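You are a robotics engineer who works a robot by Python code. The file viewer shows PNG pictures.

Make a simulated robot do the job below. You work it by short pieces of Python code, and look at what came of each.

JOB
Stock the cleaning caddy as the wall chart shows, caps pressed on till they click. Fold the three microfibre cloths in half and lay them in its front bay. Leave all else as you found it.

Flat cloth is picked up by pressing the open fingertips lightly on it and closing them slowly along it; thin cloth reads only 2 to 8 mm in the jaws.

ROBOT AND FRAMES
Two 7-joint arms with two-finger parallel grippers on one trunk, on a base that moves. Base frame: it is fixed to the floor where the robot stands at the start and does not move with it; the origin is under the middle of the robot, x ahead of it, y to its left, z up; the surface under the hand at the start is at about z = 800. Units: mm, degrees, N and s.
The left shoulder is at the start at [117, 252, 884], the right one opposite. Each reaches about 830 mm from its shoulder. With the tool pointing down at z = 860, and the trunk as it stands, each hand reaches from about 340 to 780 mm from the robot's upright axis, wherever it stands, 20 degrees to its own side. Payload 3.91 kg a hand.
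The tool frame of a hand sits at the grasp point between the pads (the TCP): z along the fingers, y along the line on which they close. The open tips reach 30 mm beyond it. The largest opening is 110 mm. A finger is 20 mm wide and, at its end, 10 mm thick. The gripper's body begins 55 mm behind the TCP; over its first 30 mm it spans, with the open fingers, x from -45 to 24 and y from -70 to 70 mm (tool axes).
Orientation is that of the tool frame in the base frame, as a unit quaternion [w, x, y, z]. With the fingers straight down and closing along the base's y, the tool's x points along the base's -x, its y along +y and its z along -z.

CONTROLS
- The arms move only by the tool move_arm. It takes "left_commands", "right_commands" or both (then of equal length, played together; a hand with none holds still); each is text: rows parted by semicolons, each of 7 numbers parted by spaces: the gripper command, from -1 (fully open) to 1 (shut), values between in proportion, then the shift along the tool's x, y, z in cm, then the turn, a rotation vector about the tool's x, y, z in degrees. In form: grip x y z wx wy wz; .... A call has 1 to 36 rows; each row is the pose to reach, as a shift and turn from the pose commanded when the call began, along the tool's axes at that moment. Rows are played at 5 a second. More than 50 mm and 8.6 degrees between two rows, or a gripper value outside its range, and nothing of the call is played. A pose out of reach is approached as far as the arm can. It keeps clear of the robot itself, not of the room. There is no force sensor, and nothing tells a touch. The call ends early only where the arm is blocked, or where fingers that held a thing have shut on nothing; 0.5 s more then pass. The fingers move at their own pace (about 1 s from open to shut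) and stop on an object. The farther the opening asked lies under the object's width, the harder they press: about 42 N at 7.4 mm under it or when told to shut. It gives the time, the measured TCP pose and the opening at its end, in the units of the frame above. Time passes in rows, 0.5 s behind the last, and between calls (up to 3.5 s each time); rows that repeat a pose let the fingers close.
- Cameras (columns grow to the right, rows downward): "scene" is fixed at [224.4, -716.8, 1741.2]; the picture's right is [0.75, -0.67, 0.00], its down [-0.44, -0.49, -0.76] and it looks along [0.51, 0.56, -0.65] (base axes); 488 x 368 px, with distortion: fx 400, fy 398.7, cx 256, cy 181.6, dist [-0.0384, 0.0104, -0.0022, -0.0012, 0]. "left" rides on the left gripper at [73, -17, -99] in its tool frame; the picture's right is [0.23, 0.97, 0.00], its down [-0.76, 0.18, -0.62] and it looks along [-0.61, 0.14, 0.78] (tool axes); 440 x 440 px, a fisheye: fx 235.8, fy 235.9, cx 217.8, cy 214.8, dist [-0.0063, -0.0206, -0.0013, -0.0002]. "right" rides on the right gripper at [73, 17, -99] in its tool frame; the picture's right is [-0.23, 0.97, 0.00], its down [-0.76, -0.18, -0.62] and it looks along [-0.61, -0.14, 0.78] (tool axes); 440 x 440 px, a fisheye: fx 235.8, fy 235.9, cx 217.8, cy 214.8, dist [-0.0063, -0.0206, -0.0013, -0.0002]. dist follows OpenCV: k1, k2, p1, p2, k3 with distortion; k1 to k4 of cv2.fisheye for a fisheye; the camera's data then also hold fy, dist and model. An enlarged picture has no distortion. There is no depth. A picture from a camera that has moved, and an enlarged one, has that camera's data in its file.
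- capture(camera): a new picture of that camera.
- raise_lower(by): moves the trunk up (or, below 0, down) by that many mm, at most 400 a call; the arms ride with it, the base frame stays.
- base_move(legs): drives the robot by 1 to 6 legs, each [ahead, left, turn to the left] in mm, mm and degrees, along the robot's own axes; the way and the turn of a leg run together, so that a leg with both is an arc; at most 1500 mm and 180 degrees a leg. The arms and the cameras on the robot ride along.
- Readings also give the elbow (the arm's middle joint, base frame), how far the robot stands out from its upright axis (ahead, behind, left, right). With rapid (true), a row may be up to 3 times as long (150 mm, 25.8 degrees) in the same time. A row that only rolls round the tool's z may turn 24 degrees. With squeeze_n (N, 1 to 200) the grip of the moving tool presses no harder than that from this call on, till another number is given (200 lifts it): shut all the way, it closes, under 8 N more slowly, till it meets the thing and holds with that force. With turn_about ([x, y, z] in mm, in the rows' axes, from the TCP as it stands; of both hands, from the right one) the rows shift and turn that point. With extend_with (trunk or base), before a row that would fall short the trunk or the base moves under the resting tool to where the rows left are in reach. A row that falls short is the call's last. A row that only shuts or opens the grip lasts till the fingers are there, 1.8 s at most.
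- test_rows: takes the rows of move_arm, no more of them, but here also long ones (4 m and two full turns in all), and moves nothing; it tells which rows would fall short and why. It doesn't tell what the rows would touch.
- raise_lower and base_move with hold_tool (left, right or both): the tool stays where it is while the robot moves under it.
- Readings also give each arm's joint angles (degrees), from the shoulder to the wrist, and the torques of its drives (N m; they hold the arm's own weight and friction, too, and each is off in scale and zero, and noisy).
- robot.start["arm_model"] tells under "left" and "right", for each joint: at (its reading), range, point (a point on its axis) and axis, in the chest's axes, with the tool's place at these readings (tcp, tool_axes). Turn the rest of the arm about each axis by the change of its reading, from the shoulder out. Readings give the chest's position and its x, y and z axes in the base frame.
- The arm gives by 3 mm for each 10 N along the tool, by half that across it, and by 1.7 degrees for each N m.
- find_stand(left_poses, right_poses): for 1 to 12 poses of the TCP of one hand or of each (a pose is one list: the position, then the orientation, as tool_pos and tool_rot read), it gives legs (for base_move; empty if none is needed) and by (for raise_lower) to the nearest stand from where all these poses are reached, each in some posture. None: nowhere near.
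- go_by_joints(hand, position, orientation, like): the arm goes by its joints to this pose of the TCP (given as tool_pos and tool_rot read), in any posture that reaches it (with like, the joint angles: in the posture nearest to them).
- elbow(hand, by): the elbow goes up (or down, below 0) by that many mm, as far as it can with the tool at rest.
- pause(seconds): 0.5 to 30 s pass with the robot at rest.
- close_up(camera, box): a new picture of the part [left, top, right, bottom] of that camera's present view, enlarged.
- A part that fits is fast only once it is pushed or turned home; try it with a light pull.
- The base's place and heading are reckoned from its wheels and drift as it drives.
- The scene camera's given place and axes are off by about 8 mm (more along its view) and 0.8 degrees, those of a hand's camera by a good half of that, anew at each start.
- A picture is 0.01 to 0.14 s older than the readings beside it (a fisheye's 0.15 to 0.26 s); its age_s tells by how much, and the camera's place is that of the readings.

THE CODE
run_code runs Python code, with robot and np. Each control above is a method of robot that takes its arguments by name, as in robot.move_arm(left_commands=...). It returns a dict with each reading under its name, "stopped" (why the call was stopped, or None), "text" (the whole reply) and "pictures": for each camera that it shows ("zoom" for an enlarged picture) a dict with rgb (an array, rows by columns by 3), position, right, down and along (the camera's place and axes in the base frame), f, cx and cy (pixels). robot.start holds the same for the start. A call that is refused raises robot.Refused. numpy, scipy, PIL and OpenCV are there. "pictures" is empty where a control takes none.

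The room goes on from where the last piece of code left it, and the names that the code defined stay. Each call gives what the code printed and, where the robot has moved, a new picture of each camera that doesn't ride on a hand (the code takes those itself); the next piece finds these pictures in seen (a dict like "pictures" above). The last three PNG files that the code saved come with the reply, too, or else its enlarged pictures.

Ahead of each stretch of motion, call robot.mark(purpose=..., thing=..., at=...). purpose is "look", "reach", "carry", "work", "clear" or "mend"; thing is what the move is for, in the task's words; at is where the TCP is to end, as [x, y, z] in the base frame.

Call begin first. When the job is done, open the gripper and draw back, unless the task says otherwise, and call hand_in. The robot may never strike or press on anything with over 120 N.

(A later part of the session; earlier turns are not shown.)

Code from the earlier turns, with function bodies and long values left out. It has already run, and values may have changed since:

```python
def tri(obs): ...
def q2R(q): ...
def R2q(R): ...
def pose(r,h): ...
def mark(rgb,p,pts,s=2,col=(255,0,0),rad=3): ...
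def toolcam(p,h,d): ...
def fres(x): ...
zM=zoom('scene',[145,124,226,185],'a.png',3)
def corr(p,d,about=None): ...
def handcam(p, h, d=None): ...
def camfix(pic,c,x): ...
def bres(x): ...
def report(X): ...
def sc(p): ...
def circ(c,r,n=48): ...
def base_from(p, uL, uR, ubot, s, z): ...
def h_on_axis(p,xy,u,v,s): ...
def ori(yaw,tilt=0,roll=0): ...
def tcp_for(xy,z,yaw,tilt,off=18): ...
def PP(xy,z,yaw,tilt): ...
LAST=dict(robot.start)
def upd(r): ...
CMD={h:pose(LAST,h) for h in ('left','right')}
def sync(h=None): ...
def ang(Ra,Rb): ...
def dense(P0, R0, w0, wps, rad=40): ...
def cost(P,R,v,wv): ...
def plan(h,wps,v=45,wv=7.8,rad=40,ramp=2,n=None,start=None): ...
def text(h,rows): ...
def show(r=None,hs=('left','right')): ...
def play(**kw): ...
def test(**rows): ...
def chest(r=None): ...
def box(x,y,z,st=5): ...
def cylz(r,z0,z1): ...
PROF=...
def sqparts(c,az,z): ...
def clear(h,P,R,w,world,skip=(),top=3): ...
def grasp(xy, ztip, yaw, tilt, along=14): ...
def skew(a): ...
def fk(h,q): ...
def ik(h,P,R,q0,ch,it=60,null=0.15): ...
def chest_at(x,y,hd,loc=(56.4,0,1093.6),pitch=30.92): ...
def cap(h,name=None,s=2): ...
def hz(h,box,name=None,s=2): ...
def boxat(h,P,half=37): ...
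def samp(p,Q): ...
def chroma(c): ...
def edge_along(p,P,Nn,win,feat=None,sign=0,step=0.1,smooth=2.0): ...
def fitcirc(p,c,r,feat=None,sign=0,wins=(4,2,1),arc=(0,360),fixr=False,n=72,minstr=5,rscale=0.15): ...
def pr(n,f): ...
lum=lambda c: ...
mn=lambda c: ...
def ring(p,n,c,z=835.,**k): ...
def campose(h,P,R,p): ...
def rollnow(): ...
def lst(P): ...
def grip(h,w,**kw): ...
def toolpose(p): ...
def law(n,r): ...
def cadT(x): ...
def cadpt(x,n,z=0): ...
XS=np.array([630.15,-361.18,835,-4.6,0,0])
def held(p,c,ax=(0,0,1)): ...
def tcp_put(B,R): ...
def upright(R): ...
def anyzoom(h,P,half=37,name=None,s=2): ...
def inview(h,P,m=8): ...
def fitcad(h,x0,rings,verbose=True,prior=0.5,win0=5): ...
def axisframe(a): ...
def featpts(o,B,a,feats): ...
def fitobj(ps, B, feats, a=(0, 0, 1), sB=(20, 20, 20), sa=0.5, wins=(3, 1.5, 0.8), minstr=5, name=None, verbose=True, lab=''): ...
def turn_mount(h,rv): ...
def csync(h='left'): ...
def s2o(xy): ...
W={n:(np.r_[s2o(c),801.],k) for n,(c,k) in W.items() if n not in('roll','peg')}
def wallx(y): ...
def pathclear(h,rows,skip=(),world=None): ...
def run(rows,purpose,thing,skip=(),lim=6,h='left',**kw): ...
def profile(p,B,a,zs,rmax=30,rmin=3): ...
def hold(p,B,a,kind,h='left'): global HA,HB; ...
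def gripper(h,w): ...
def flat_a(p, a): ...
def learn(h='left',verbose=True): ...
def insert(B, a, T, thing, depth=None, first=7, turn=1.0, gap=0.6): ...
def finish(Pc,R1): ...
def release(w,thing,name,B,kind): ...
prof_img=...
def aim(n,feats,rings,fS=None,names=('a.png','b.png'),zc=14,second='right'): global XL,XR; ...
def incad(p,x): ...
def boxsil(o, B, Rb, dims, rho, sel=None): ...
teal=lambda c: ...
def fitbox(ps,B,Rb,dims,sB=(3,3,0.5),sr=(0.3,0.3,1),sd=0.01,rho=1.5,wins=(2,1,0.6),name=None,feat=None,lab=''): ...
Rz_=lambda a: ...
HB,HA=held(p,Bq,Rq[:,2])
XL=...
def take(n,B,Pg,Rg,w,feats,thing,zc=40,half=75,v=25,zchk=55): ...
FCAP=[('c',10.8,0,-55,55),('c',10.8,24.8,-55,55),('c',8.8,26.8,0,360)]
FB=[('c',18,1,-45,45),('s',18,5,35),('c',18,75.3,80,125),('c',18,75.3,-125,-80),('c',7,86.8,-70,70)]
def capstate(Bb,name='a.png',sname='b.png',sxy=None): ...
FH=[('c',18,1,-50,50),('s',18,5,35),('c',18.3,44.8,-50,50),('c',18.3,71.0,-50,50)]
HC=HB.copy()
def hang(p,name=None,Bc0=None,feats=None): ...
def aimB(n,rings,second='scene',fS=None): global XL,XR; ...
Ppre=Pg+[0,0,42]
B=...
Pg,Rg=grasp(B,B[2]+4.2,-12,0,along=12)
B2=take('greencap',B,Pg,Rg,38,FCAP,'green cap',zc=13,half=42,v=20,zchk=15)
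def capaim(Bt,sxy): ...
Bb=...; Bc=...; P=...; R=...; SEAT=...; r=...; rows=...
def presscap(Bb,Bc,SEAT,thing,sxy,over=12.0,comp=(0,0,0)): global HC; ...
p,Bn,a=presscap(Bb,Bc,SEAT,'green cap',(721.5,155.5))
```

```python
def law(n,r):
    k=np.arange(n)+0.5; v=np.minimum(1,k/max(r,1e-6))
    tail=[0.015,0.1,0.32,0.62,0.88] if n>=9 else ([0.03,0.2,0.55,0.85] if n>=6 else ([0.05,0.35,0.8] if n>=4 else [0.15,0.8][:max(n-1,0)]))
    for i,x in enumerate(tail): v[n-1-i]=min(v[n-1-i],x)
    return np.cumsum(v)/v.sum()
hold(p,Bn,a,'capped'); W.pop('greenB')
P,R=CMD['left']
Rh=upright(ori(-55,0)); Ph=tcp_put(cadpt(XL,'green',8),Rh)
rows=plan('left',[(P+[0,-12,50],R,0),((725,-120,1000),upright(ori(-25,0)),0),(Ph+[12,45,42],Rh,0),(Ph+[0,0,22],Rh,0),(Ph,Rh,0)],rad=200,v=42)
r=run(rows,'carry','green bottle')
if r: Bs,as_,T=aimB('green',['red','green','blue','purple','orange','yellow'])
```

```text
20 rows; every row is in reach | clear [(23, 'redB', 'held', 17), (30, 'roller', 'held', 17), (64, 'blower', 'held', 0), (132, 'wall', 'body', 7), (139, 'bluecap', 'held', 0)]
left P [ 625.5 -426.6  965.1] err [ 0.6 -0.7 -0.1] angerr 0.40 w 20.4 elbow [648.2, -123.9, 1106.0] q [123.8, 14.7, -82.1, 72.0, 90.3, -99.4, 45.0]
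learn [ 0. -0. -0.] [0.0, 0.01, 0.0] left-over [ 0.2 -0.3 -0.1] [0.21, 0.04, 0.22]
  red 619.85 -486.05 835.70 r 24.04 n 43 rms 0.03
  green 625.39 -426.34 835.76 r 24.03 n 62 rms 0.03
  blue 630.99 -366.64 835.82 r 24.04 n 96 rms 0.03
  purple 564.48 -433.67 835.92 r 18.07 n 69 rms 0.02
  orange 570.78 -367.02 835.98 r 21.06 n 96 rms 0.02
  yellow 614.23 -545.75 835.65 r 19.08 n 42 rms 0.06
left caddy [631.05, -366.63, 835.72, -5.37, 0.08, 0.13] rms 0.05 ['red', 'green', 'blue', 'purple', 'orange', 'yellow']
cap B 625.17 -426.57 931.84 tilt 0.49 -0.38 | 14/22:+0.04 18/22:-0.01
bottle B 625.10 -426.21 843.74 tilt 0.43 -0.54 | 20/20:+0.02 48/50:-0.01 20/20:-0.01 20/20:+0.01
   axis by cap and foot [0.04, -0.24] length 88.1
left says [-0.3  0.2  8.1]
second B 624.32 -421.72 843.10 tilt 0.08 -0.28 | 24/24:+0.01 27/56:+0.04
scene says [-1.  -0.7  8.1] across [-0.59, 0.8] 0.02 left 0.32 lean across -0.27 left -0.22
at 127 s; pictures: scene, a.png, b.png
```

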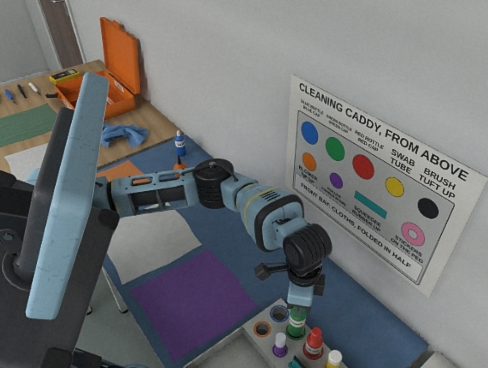

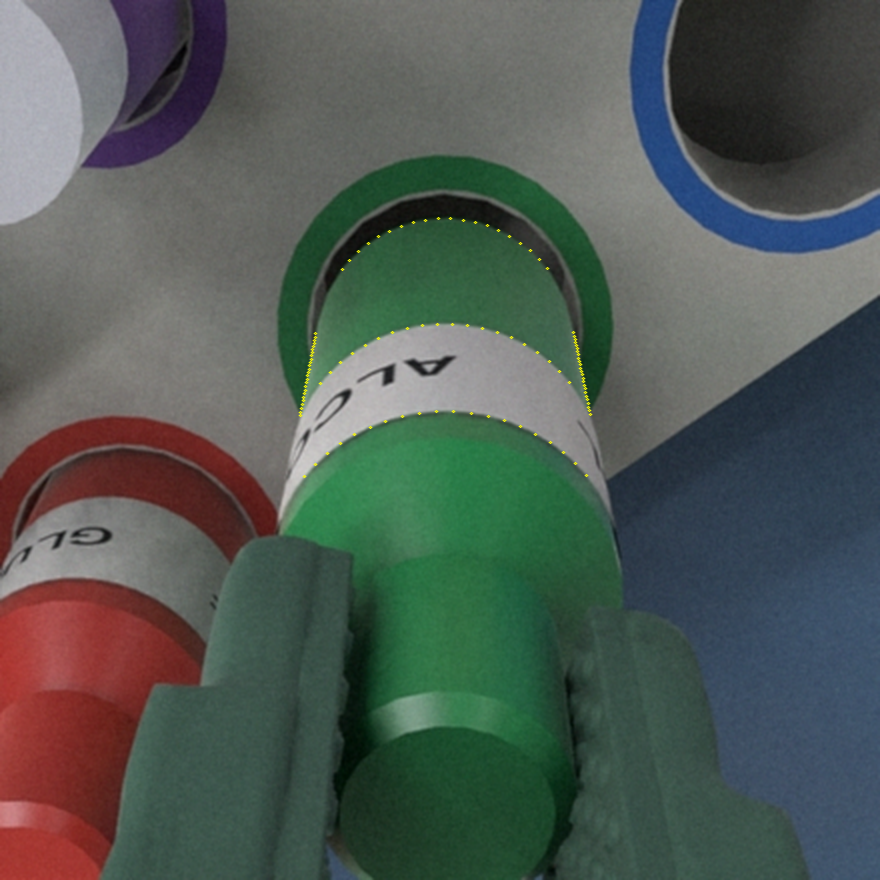

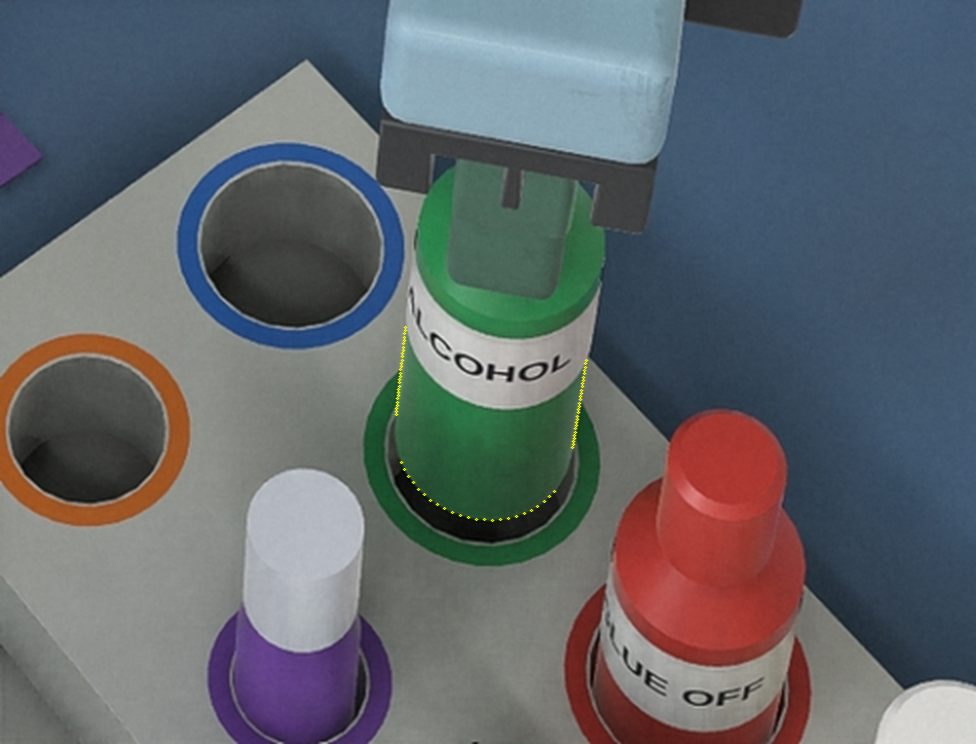

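```python
Pc,R1,e,t=insert(Bs+[0.05,-0.1,-1.2],as_,T,'green bottle',turn=0.7,gap=0.6)
if e[2]<1.5 and t<1.2:
    finish(Pc,R1); anyzoom('scene',cadpt(XS,'green',30),37,'b.png'); e=np.array(LAST['left_tool_pos'])-Pc
    if e[2]<2:
        P,R=release(38,'green bottle','greenB',cadpt(XL,'green',-30),'capped')
        print(W['blower'][0])
        w=dict(W); w['blower']=(cadpt(XL,'orange',-30),'blower')
        for tl,zt in ((25,42),(35,42),(35,45)):
            P_,R_=grasp(W['blower'][0],800+zt,20,tl); print(tl,zt,clear('left',P_,R_,70,W,['blower']),ik('left',P_,R_,[123,113,-84,120,93,-96,54],chest())[0])
            for y in (-50,-65): P_,R_=grasp(w['blower'][0],w['blower'][0][2]+zt,y,tl); print('   ',y,clear('left',P_,R_,62,w,['blower']),ik('left',P_+[0,0,40],R_,[119,24,-92,109,56,-75,70],chest())[0])
        Mb=sc(zM); prof_img(Mb,np.array([761.1,251.8,799.9]),[0,0,1],'c.png')
```

```text
left P [ 624.5 -425.9  951.3] err [-0.7 -0.3  0. ] angerr 0.26 w 20.4 elbow [650.0, -121.1, 1099.0] q [122.4, 15.2, -82.5, 73.3, 89.1, -98.1, 45.7]
entry err [-1.  -0.2 -0.1] 0.33 [23.56, 1.07, 9.25, 0.33, 0.08, 0.1, -0.05]
left P [ 625.1 -426.2  929.8] err [-0.1 -0.6  0.9] angerr 0.26 w 20.4 elbow [651.1, -120.0, 1086.9] q [120.4, 15.4, -83.1, 73.8, 87.6, -96.4, 45.7]
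[22.01, 0.6, 8.79, 0.43, -0.03, 0.14, -0.07]
left P [ 624.9 -426.2  928.6] err [-0.3 -0.6 -0.3] angerr 0.26 w 37.6 elbow [651.1, -119.9, 1085.9] q [120.3, 15.5, -83.1, 73.9, 87.5, -96.3, 45.8]
[771.4 244.9 799.5]
25 42 [(11, 'body', 'blower'), (88, 'cam', 'blower'), (93, 'fing', 'bluecap')] [ 96.9 125.5 -86.8 122.5  67.7 -58.   70.7]
    -50 [(10, 'body', 'blower'), (23, 'fing', 'roller'), (53, 'fing', 'greenB')] [122.4  30.  -90.6 117.1  66.7 -85.1  80.5]
    -65 [(10, 'body', 'blower'), (33, 'fing', 'roller'), (44, 'fing', 'greenB')] [119.   33.6 -86.8 117.8  67.6 -80.8  62.7]
35 42 [(17, 'body', 'blower'), (93, 'fing', 'bluecap'), (95, 'cam', 'blower')] [ 96.8 127.3 -91.  128.5  50.  -55.   83.7]
    -50 [(16, 'body', 'blower'), (21, 'fing', 'roller'), (52, 'fing', 'greenB')] [119.6  31.3 -90.9 123.5  53.4 -86.3  85.9]
    -65 [(16, 'body', 'blower'), (32, 'fing', 'roller'), (43, 'fing', 'greenB')] [114.6  36.6 -85.4 124.5  54.4 -78.9  67.1]
35 45 [(18, 'body', 'blower'), (94, 'fing', 'bluecap'), (96, 'cam', 'blower')] [ 97.1 127.5 -90.5 128.6  50.6 -55.4  83.1]
    -50 [(18, 'body', 'blower'), (21, 'fing', 'roller'), (52, 'fing', 'greenB')] [120.   31.3 -90.8 123.5  53.9 -86.3  85.9]
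    -65 [(18, 'body', 'blower'), (32, 'fing', 'roller'), (43, 'fing', 'greenB')] [115.   36.6 -85.3 124.6  54.9 -79.   67.1]
at 130 s; pictures: scene, b.png, c.png
```

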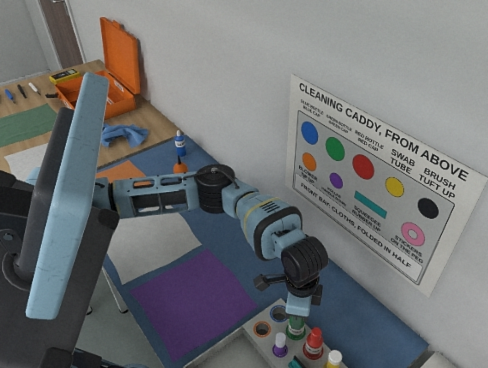

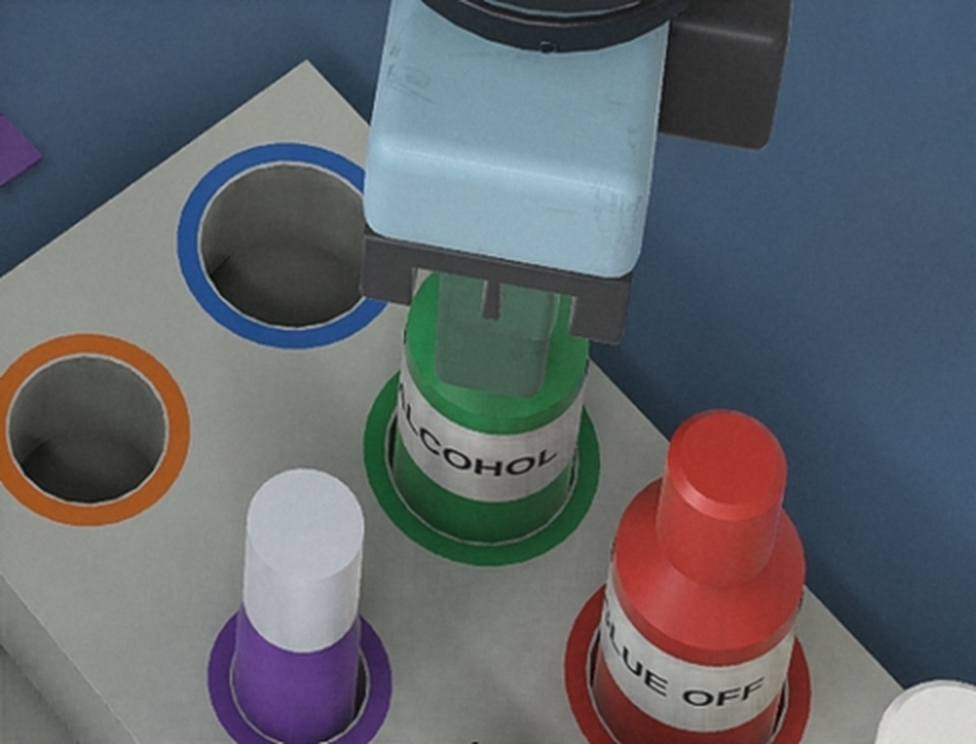

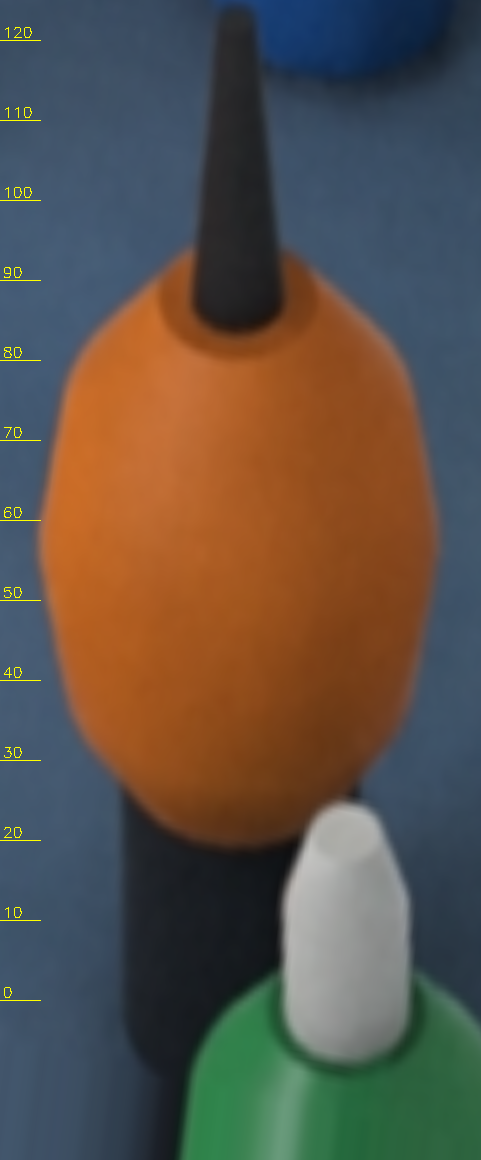

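```python
PROF['blower']=[(15,0,32),(21,32,45),(25,45,72),(21,72,82),(14,82,88),(6,88,124)]
W['blower']=(np.array([768.5,243.5,800.]),'blower')
def grasp_c(xy,zc,yaw,tilt,along=16):
    R=ori(yaw,tilt); return np.array([xy[0],xy[1],zc])-(30-along)*R[:,2],R
Pg,Rg=grasp_c(W['blower'][0],858,22,33); Ppre=Pg-68*Rg[:,2]
rows=plan('left',[(P+[0,0,55],R,38),((745,-60,985),ori(-18,14),60),(Ppre+[-5,-55,42],ori(15,30),72),(Ppre,Rg,72)],rad=200)
r=run(rows,'reach','blower',skip=['greenB'])
if r:
    learn(); L17=cap('left','left.png')
    p=anyzoom('left',W['blower'][0]+[0,0,50],70)
    FBL=[('c',15,1,-50,50),('s',15,4,18)]
    B,a,inl=fitobj(p,W['blower'][0],FBL,sB=(9,9,0.7),sa=0.2,wins=(5,2,1),name='a.png',lab='blower'); prof_img(p,B,a,'c.png')
```

```text
21 rows; every row is in reach | clear [(21, 'roller', 'fing', 0), (25, 'redB', 'fing', 0), (28, 'blower', 'fing', 17), (60, 'sq0', 'fing', 0), (68, 'sq1', 'fing', 0)]
left P [727.1 226.7 926.6] err [ 0.  -0.1 -0.2] angerr 0.08 w 72.4 elbow [396.9, 389.0, 1072.2] q [124.2, 132.4, -91.1, 136.4, 58.7, -80.6, 70.2]
learn [ 0.  0. -0.] [-0.0, -0.0, -0.0] left-over [ 0.3  0.3 -0.3] [-0.09, 0.0, 0.05]
blower B 769.34 245.57 799.82 tilt -0.00 0.00 | 19/20:+0.01 11/22:-0.47
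at 135 s; pictures: scene, left.png, a.png, c.png
```

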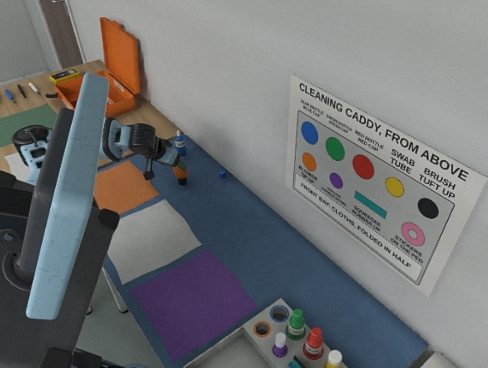

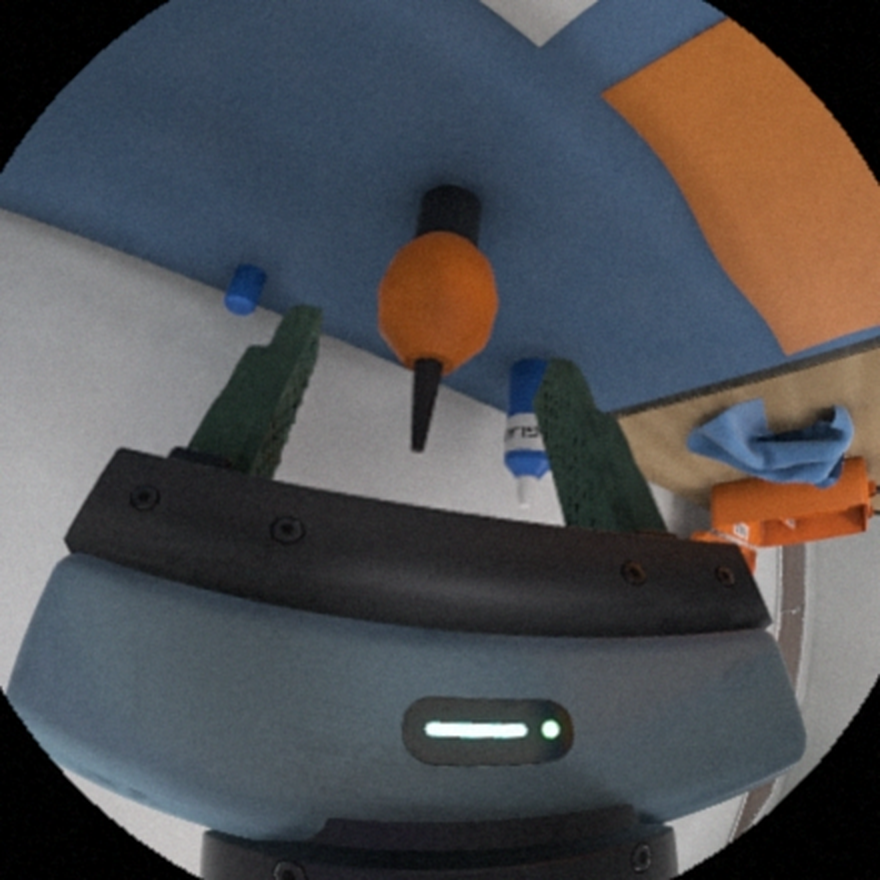

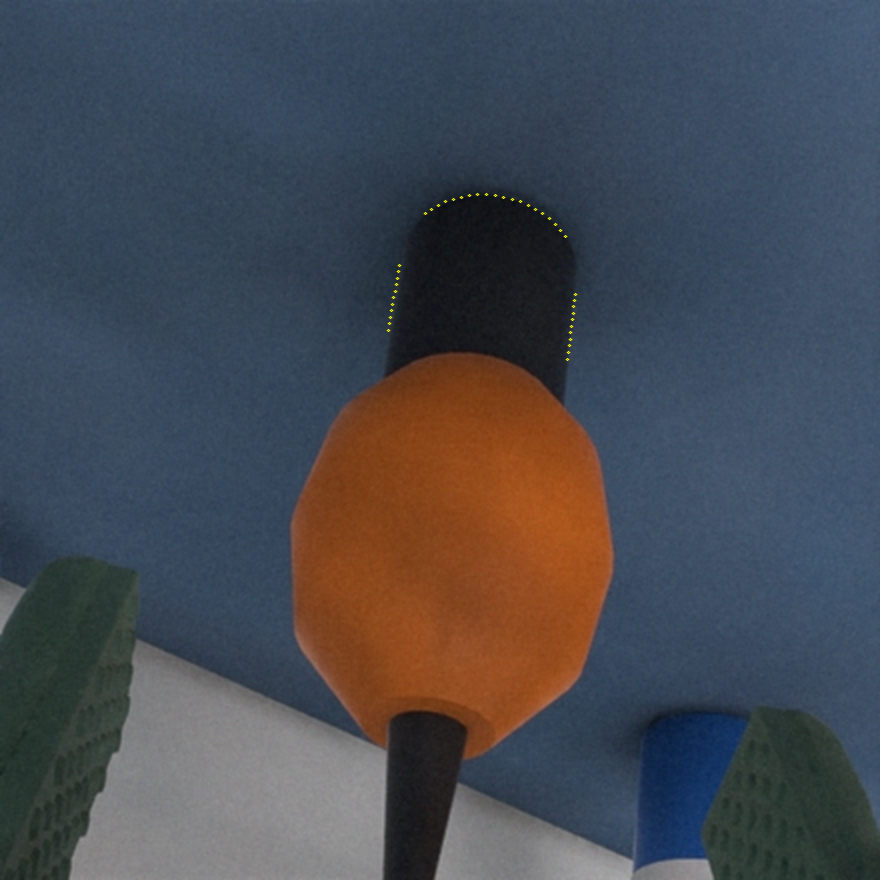

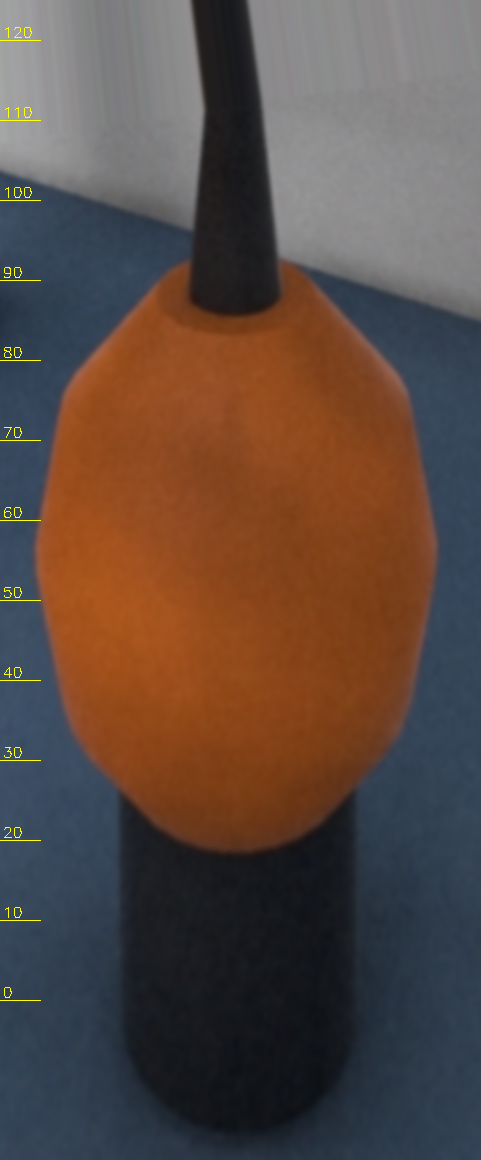

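```python
FBL=[('c',14.7,1,-50,50),('s',14.7,6,22)]
B,a,inl=fitobj(p,B,FBL,sB=(2,2,0.3),sa=0.2,wins=(1.2,0.7),lab='blower')
Bz,_,_=fitobj(p,B+[0,0,88],[('c',5.7,0,-60,60)],sB=(0.03,0.03,5),sa=0.02,wins=(2,1),verbose=False); zn=Bz[2]-B[2]
Bz,_,_=fitobj(p,B+[0,0,38],[('c',20.7,0,-35,35)],sB=(0.03,0.03,5),sa=0.02,wins=(3,1),verbose=False); zb=Bz[2]-B[2]; print(zn,zb)
FBL=FBL+[('c',5.7,zn,-60,60),('c',20.7,zb,-30,30)]
Pg,Rg=grasp_c(B,B[2]+57.5,22,33)
B2=take('blower',B,Pg,Rg,68,FBL,'blower',zc=45,half=88,zchk=57)
```

```text
blower B 768.99 245.69 799.76 tilt -0.01 0.01 | 20/20:+0.02 26/26:-0.12
88.8067852385542 38.92119258822004
6 rows; every row is in reach | clear [(12, 'blower', 'body', 5), (94, 'bluecap', 'fing', 4), (120, 'blueB', 'fing', 5)]
left P [762.  242.3 869.1] err [ 0.1 -0.5  0.1] angerr 0.04 w 69.4 elbow [420.0, 385.9, 1066.9] q [124.2, 128.4, -102.3, 127.6, 51.1, -70.7, 71.3]
blower B 770.73 244.31 799.68 tilt -0.10 0.17 | 19/20:+0.02 26/26:-0.05 24/24:-0.01 2/12:+0.53
in tool [-0.3 -1.6 14.8] 0.8658536585365854
left P [762.  242.3 869.3] err [ 0.1 -0.5  0.3] angerr 0.04 w 47.8 elbow [420.0, 385.9, 1066.9] q [124.2, 128.4, -102.3, 127.6, 51.1, -70.8, 71.3]
learn [ 0. -0.  0.] [-0.0, -0.0, -0.0] left-over [ 0.4 -0.3  0.1] [-0.07, -0.02, 0.06]
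blower B 769.52 244.49 800.77 tilt -0.23 0.56 | 19/20:+0.01 26/26:-0.03 24/24:-0.02 2/12:+0.44
[31.1 -0.8 61.3] [-0.5446, 0.0093, -0.8387]
at 137 s; pictures: scene, c.png
```

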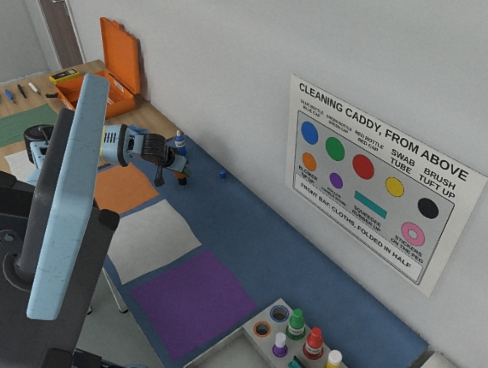

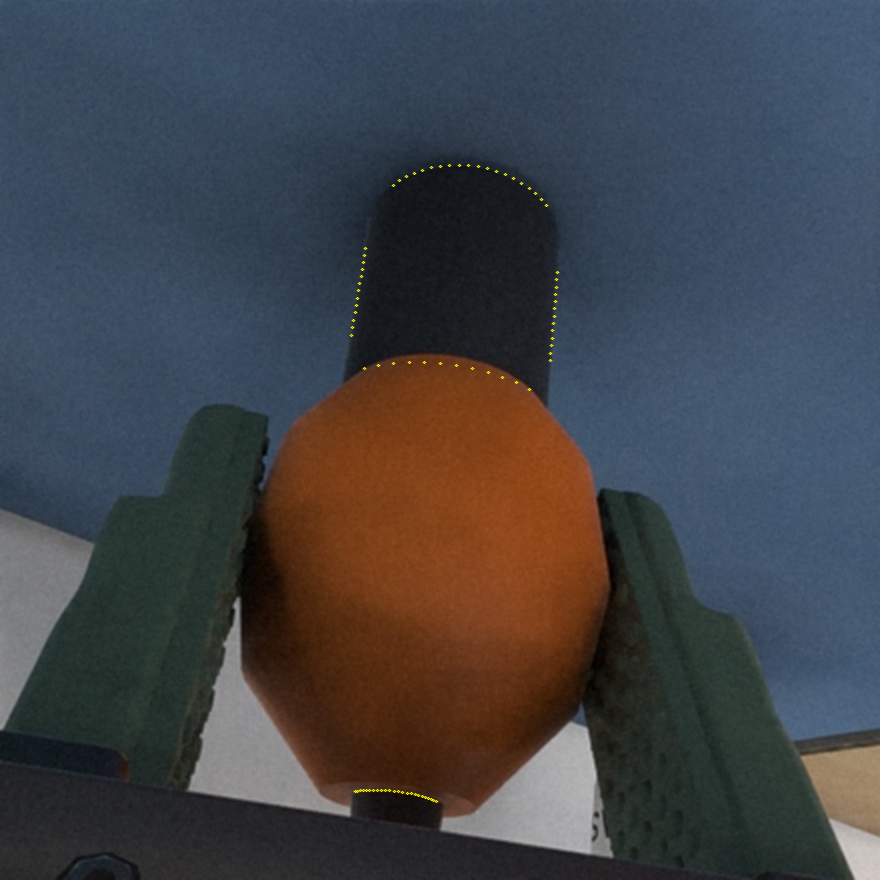

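```python
FBL=FBL[:3]
P,R=CMD['left']
Rh=upright(ori(-60,33)); Ph=tcp_put(cadpt(XL,'orange',8),Rh)
rows=plan('left',[(P+[0,-10,45],R,0),((765,-60,945),upright(ori(-22,33)),0),(Ph+[20,50,38],Rh,0),(Ph+[0,0,18],Rh,0),(Ph,Rh,0)],rad=200,v=42)
r=run(rows,'carry','blower')
if r:
    L18=cap('left','left.png')
    Bs,as_,T=aim('orange',FBL[:2],['orange','blue','green','purple'],[('c',14.7,1,-60,60),('s',14.7,4,14)],second='scene')
```

```text
21 rows; every row is in reach | clear [(27, 'roller', 'fing', 18), (39, 'greenB', 'held', 19), (103, 'bluecap', 'fing', 0), (125, 'wall', 'held', 6), (126, 'blueB', 'fing', 0)]
left P [ 567.  -361.1  912.3] err [-0.2 -0.5  0.1] angerr 0.27 w 47.8 elbow [692.2, -22.1, 1089.1] q [121.8, 33.9, -93.7, 122.7, 57.1, -77.8, 75.3]
learn [-0. -0. -0.] [0.0, -0.0, 0.0] left-over [-0.3 -0.3 -0.1] [0.08, -0.11, 0.15]
  orange 571.40 -368.39 835.85 r 21.08 n 69 rms 0.04
  blue 631.61 -368.10 835.72 r 24.01 n 96 rms 0.04
  purple 565.15 -435.01 835.76 r 18.10 n 73 rms 0.04
left caddy [631.78, -368.17, 835.6, -5.4, -0.0, 0.01] rms 0.08 ['orange', 'blue', 'purple']
by hand pose [ 570.6 -367.3  843.8] [-0.1 -0.1]
held B 570.38 -367.09 844.01 tilt -0.10 -0.05 | 19/20:-0.03 25/26:+0.09
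left says [-1.1  1.4  8.4]
[ 629.4 -362.   836.7   -4.7   -0.1   -0.3]
held 2 B 567.11 -361.90 844.79 tilt -0.00 0.00 | 9/24:+0.01 4/16:+0.03
scene says [-2.   1.1  8.4] across its view [-0.72, 0.69] 2.24 left 1.77
at 142 s; pictures: scene, left.png, a.png, b.png
```

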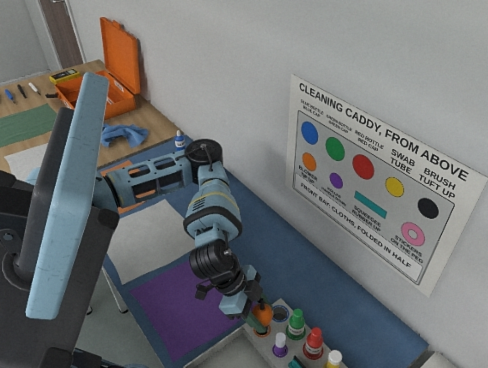

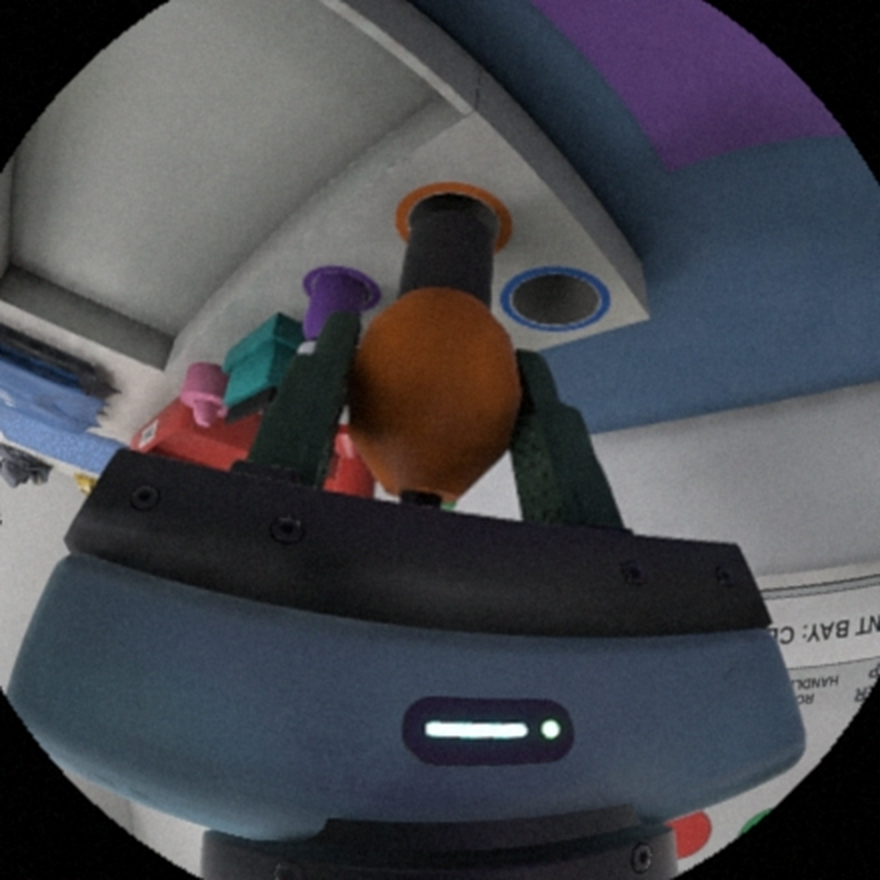

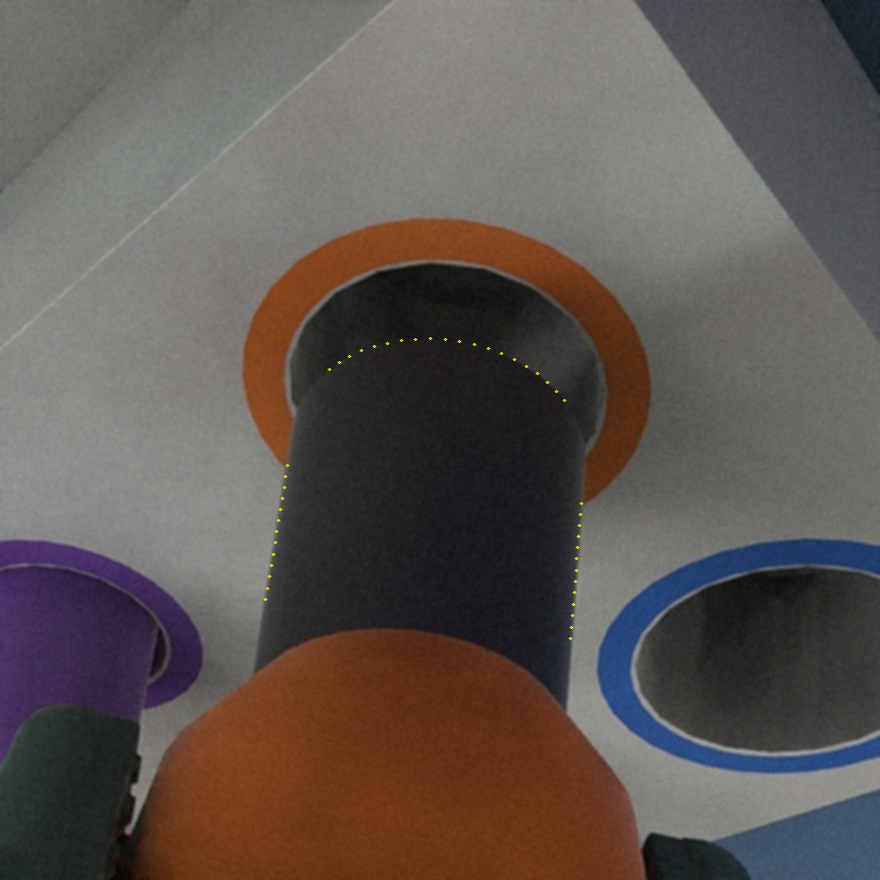

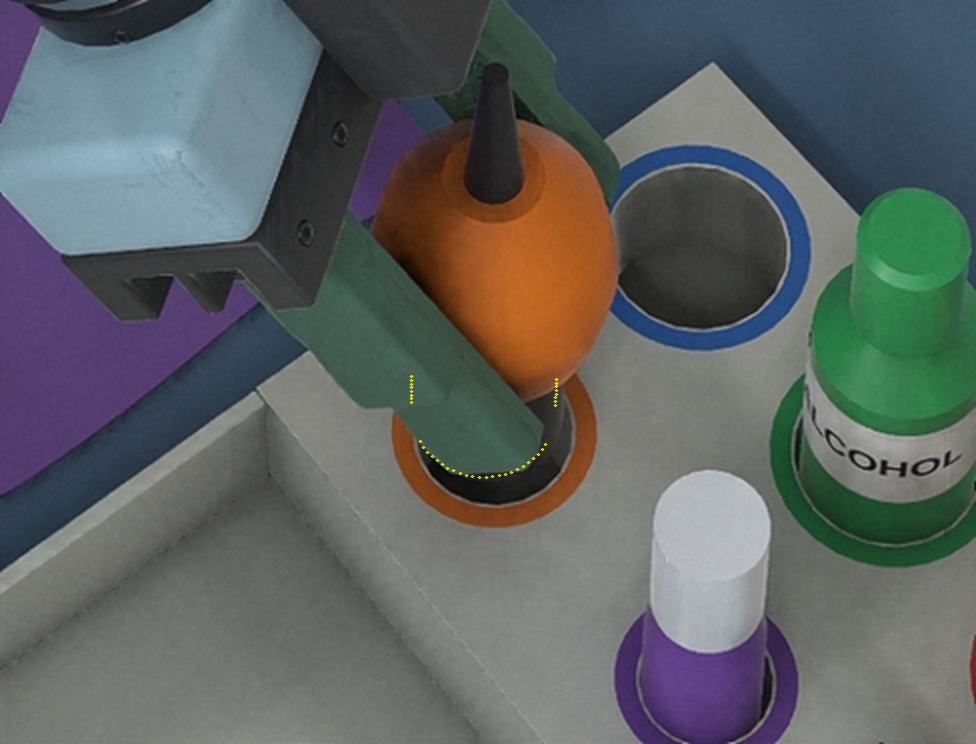

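```python
pz=anyzoom('scene',cadpt(XS,'orange',40),37)
Br,ar,inl=fitobj(pz,cadpt(XS,'orange')+(Bs-T),[('c',5.7,88.8,-80,80),('c',10,88.8,-80,80),('c',25,57.5,70,110)],a=as_,sB=(2,2,0.4),sa=0.05,wins=(1.5,0.8),name='b.png',lab='second')
v=(Br-pz['position'])[:2]; u=np.array([-v[1],v[0]])/np.linalg.norm(v); ds=u@(Br-cadpt(XS,'orange'))[:2]; dl=u@(Bs-T)[:2]; print(Br-cadpt(XS,'orange'),u,ds,dl)
if abs(ds-dl)<1.0:
    Pc,R1,e,t=insert(Bs+np.r_[u*(ds-dl)*0.5,0],as_,T,'blower',turn=0.5,gap=1.2)
    p=anyzoom('left',cadpt(XL,'orange',35),85)
    Bq_,aq_,_=fitobj(p,p['P']+p['R']@HB,[('s',14.7,14,22),('c',5.7,zn,-60,60)],a=p['R']@HA,sB=(1,1,1),sa=0.5,wins=(1.5,0.8),name='a.png',lab='blower'); slip=Bq_-(p['P']+p['R']@HB); print('slip',slip)
    if e[2]<1.5 and t<1.2 and np.linalg.norm(slip)<1.5:
        finish(Pc,R1); anyzoom('scene',cadpt(XS,'orange',30),37,'c.png')
```

```text
second B 568.41 -362.64 843.37 tilt -0.11 -0.05 | 32/32:+0.09 28/32:-0.14 5/8:+0.10
[-1.5 -0.3  8.4] [-0.7  0.7] 0.8453115942267114 1.769780917058228
left P [ 568.2 -362.3  896.5] err [ 0.1 -0.7 -0.3] angerr 0.19 w 47.8 elbow [692.0, -21.9, 1079.0] q [120.0, 33.8, -94.7, 122.1, 54.7, -76.9, 75.6]
entry err [ 0.  -0.6  0. ] 0.24 [17.7, 0.16, 9.99, 0.42, -0.7, 0.25, 0.0]
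blower B 571.56 -368.58 828.48 tilt 0.07 0.06 | 12/12:+0.03 24/24:-0.01
slip [-0.2 -0.   0. ]
left P [ 568.  -362.4  876.4] err [-0.1 -0.8  1.4] angerr 0.32 w 47.8 elbow [691.9, -22.8, 1065.9] q [117.6, 33.6, -95.9, 121.6, 51.5, -76.0, 76.2]
[16.14, 1.01, 8.29, 0.98, -0.47, 0.18, 0.04]
at 144 s; pictures: scene, b.png, a.png, c.png
```

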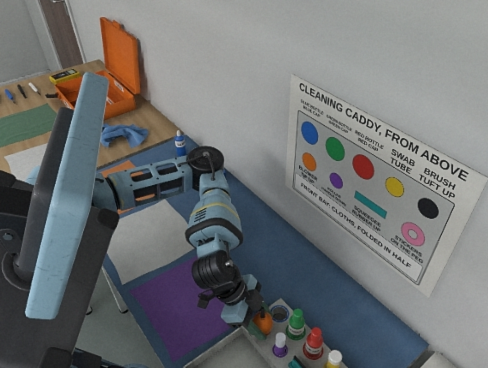

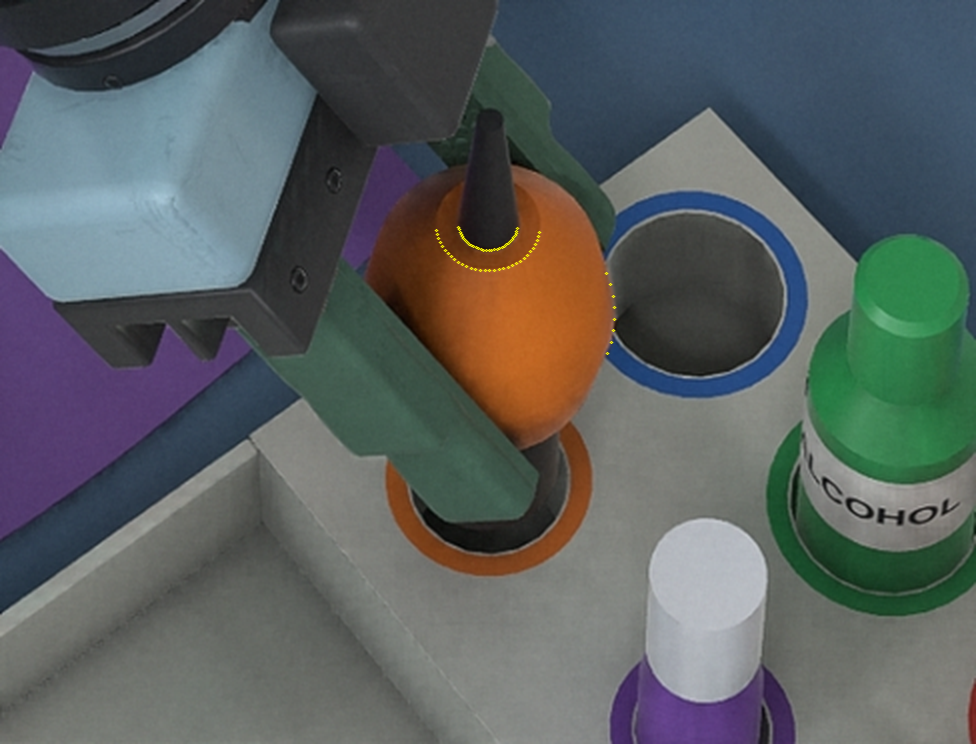

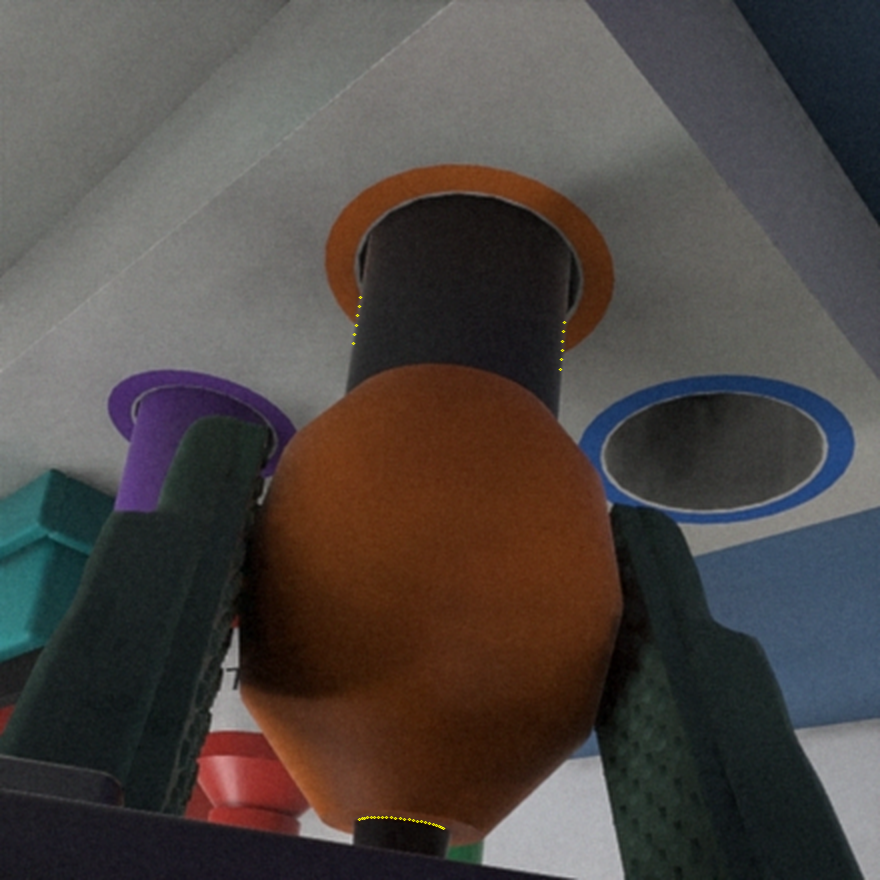

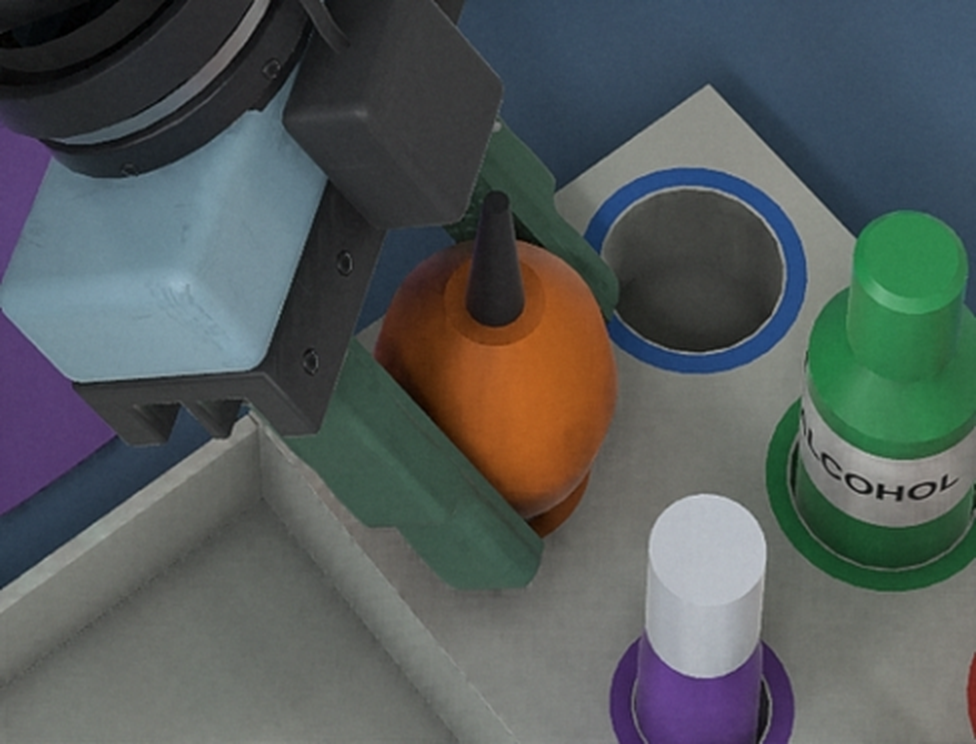

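```python
P,R=release(64,'blower','blower',cadpt(XL,'orange',-28),'blower')
W['bluecap']=(np.array([893.5,172.8,800.2]),'cap')
Pg,Rg=grasp(W['bluecap'][0],804.5,-4,18,along=12); Ppre=Pg-45*Rg[:,2]
print(clear('left',Pg,Rg,40,W,['bluecap']))
rows=plan('left',[(P-62*R[:,2]+[0,0,10],R,64),(P-75*R[:,2]+[40,60,35],ori(-52,28),56),(Ppre+[-45,-70,50],ori(-10,18),40),(Ppre,Rg,40)],rad=200)
r=run(rows,'reach','blue cap',skip=['blower'])
if r:
    learn(); L19=cap('left','left.png')
    p=anyzoom('left',W['bluecap'][0]+[0,0,12],37)
    B,a,inl=fitobj(p,W['bluecap'][0],FCAP,sB=(9,9,1.),sa=0.3,wins=(5,2,1),name='a.png',lab='bluecap'); print(W['bluecap'][0],inl)
    ps=anyzoom('scene',cadpt(XS,'orange',50),45,'b.png')
```

```text
left P [ 568.  -361.8  874.8] err [-0.1 -0.2 -0.2] angerr 0.35 w 64.0 elbow [691.7, -21.1, 1065.0] q [117.3, 33.9, -95.9, 121.8, 51.0, -75.5, 76.4]
[(18, 'body', 'wall'), (23, 'fing', 'wall'), (62, 'body', 'bluecap')]
20 rows; every row is in reach | clear [(21, 'blower', 'body', 0), (26, 'bluecap', 'fing', 18), (31, 'roller', 'fing', 0), (32, 'wall', 'body', 18), (49, 'greenB', 'fing', 0)]
left P [874.4 174.1 878.3] err [ 0.3 -0.1 -0.6] angerr 0.17 w 41.6 elbow [551.0, 334.9, 1080.1] q [122.5, 104.1, -95.4, 98.0, 79.1, -71.3, 34.2]
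learn [ 0.  -0.  -0.1] [-0.0, 0.01, -0.0] left-over [ 0.5  0.1 -0.7] [-0.04, 0.09, -0.0]
bluecap B 893.36 172.57 800.51 tilt -0.01 0.07 | 22/22:-0.01 22/22:-0.00 54/72:+0.02
[893.5 172.8 800.2] 0.8448275862068966
at 149 s; pictures: scene, left.png, a.png, b.png
```

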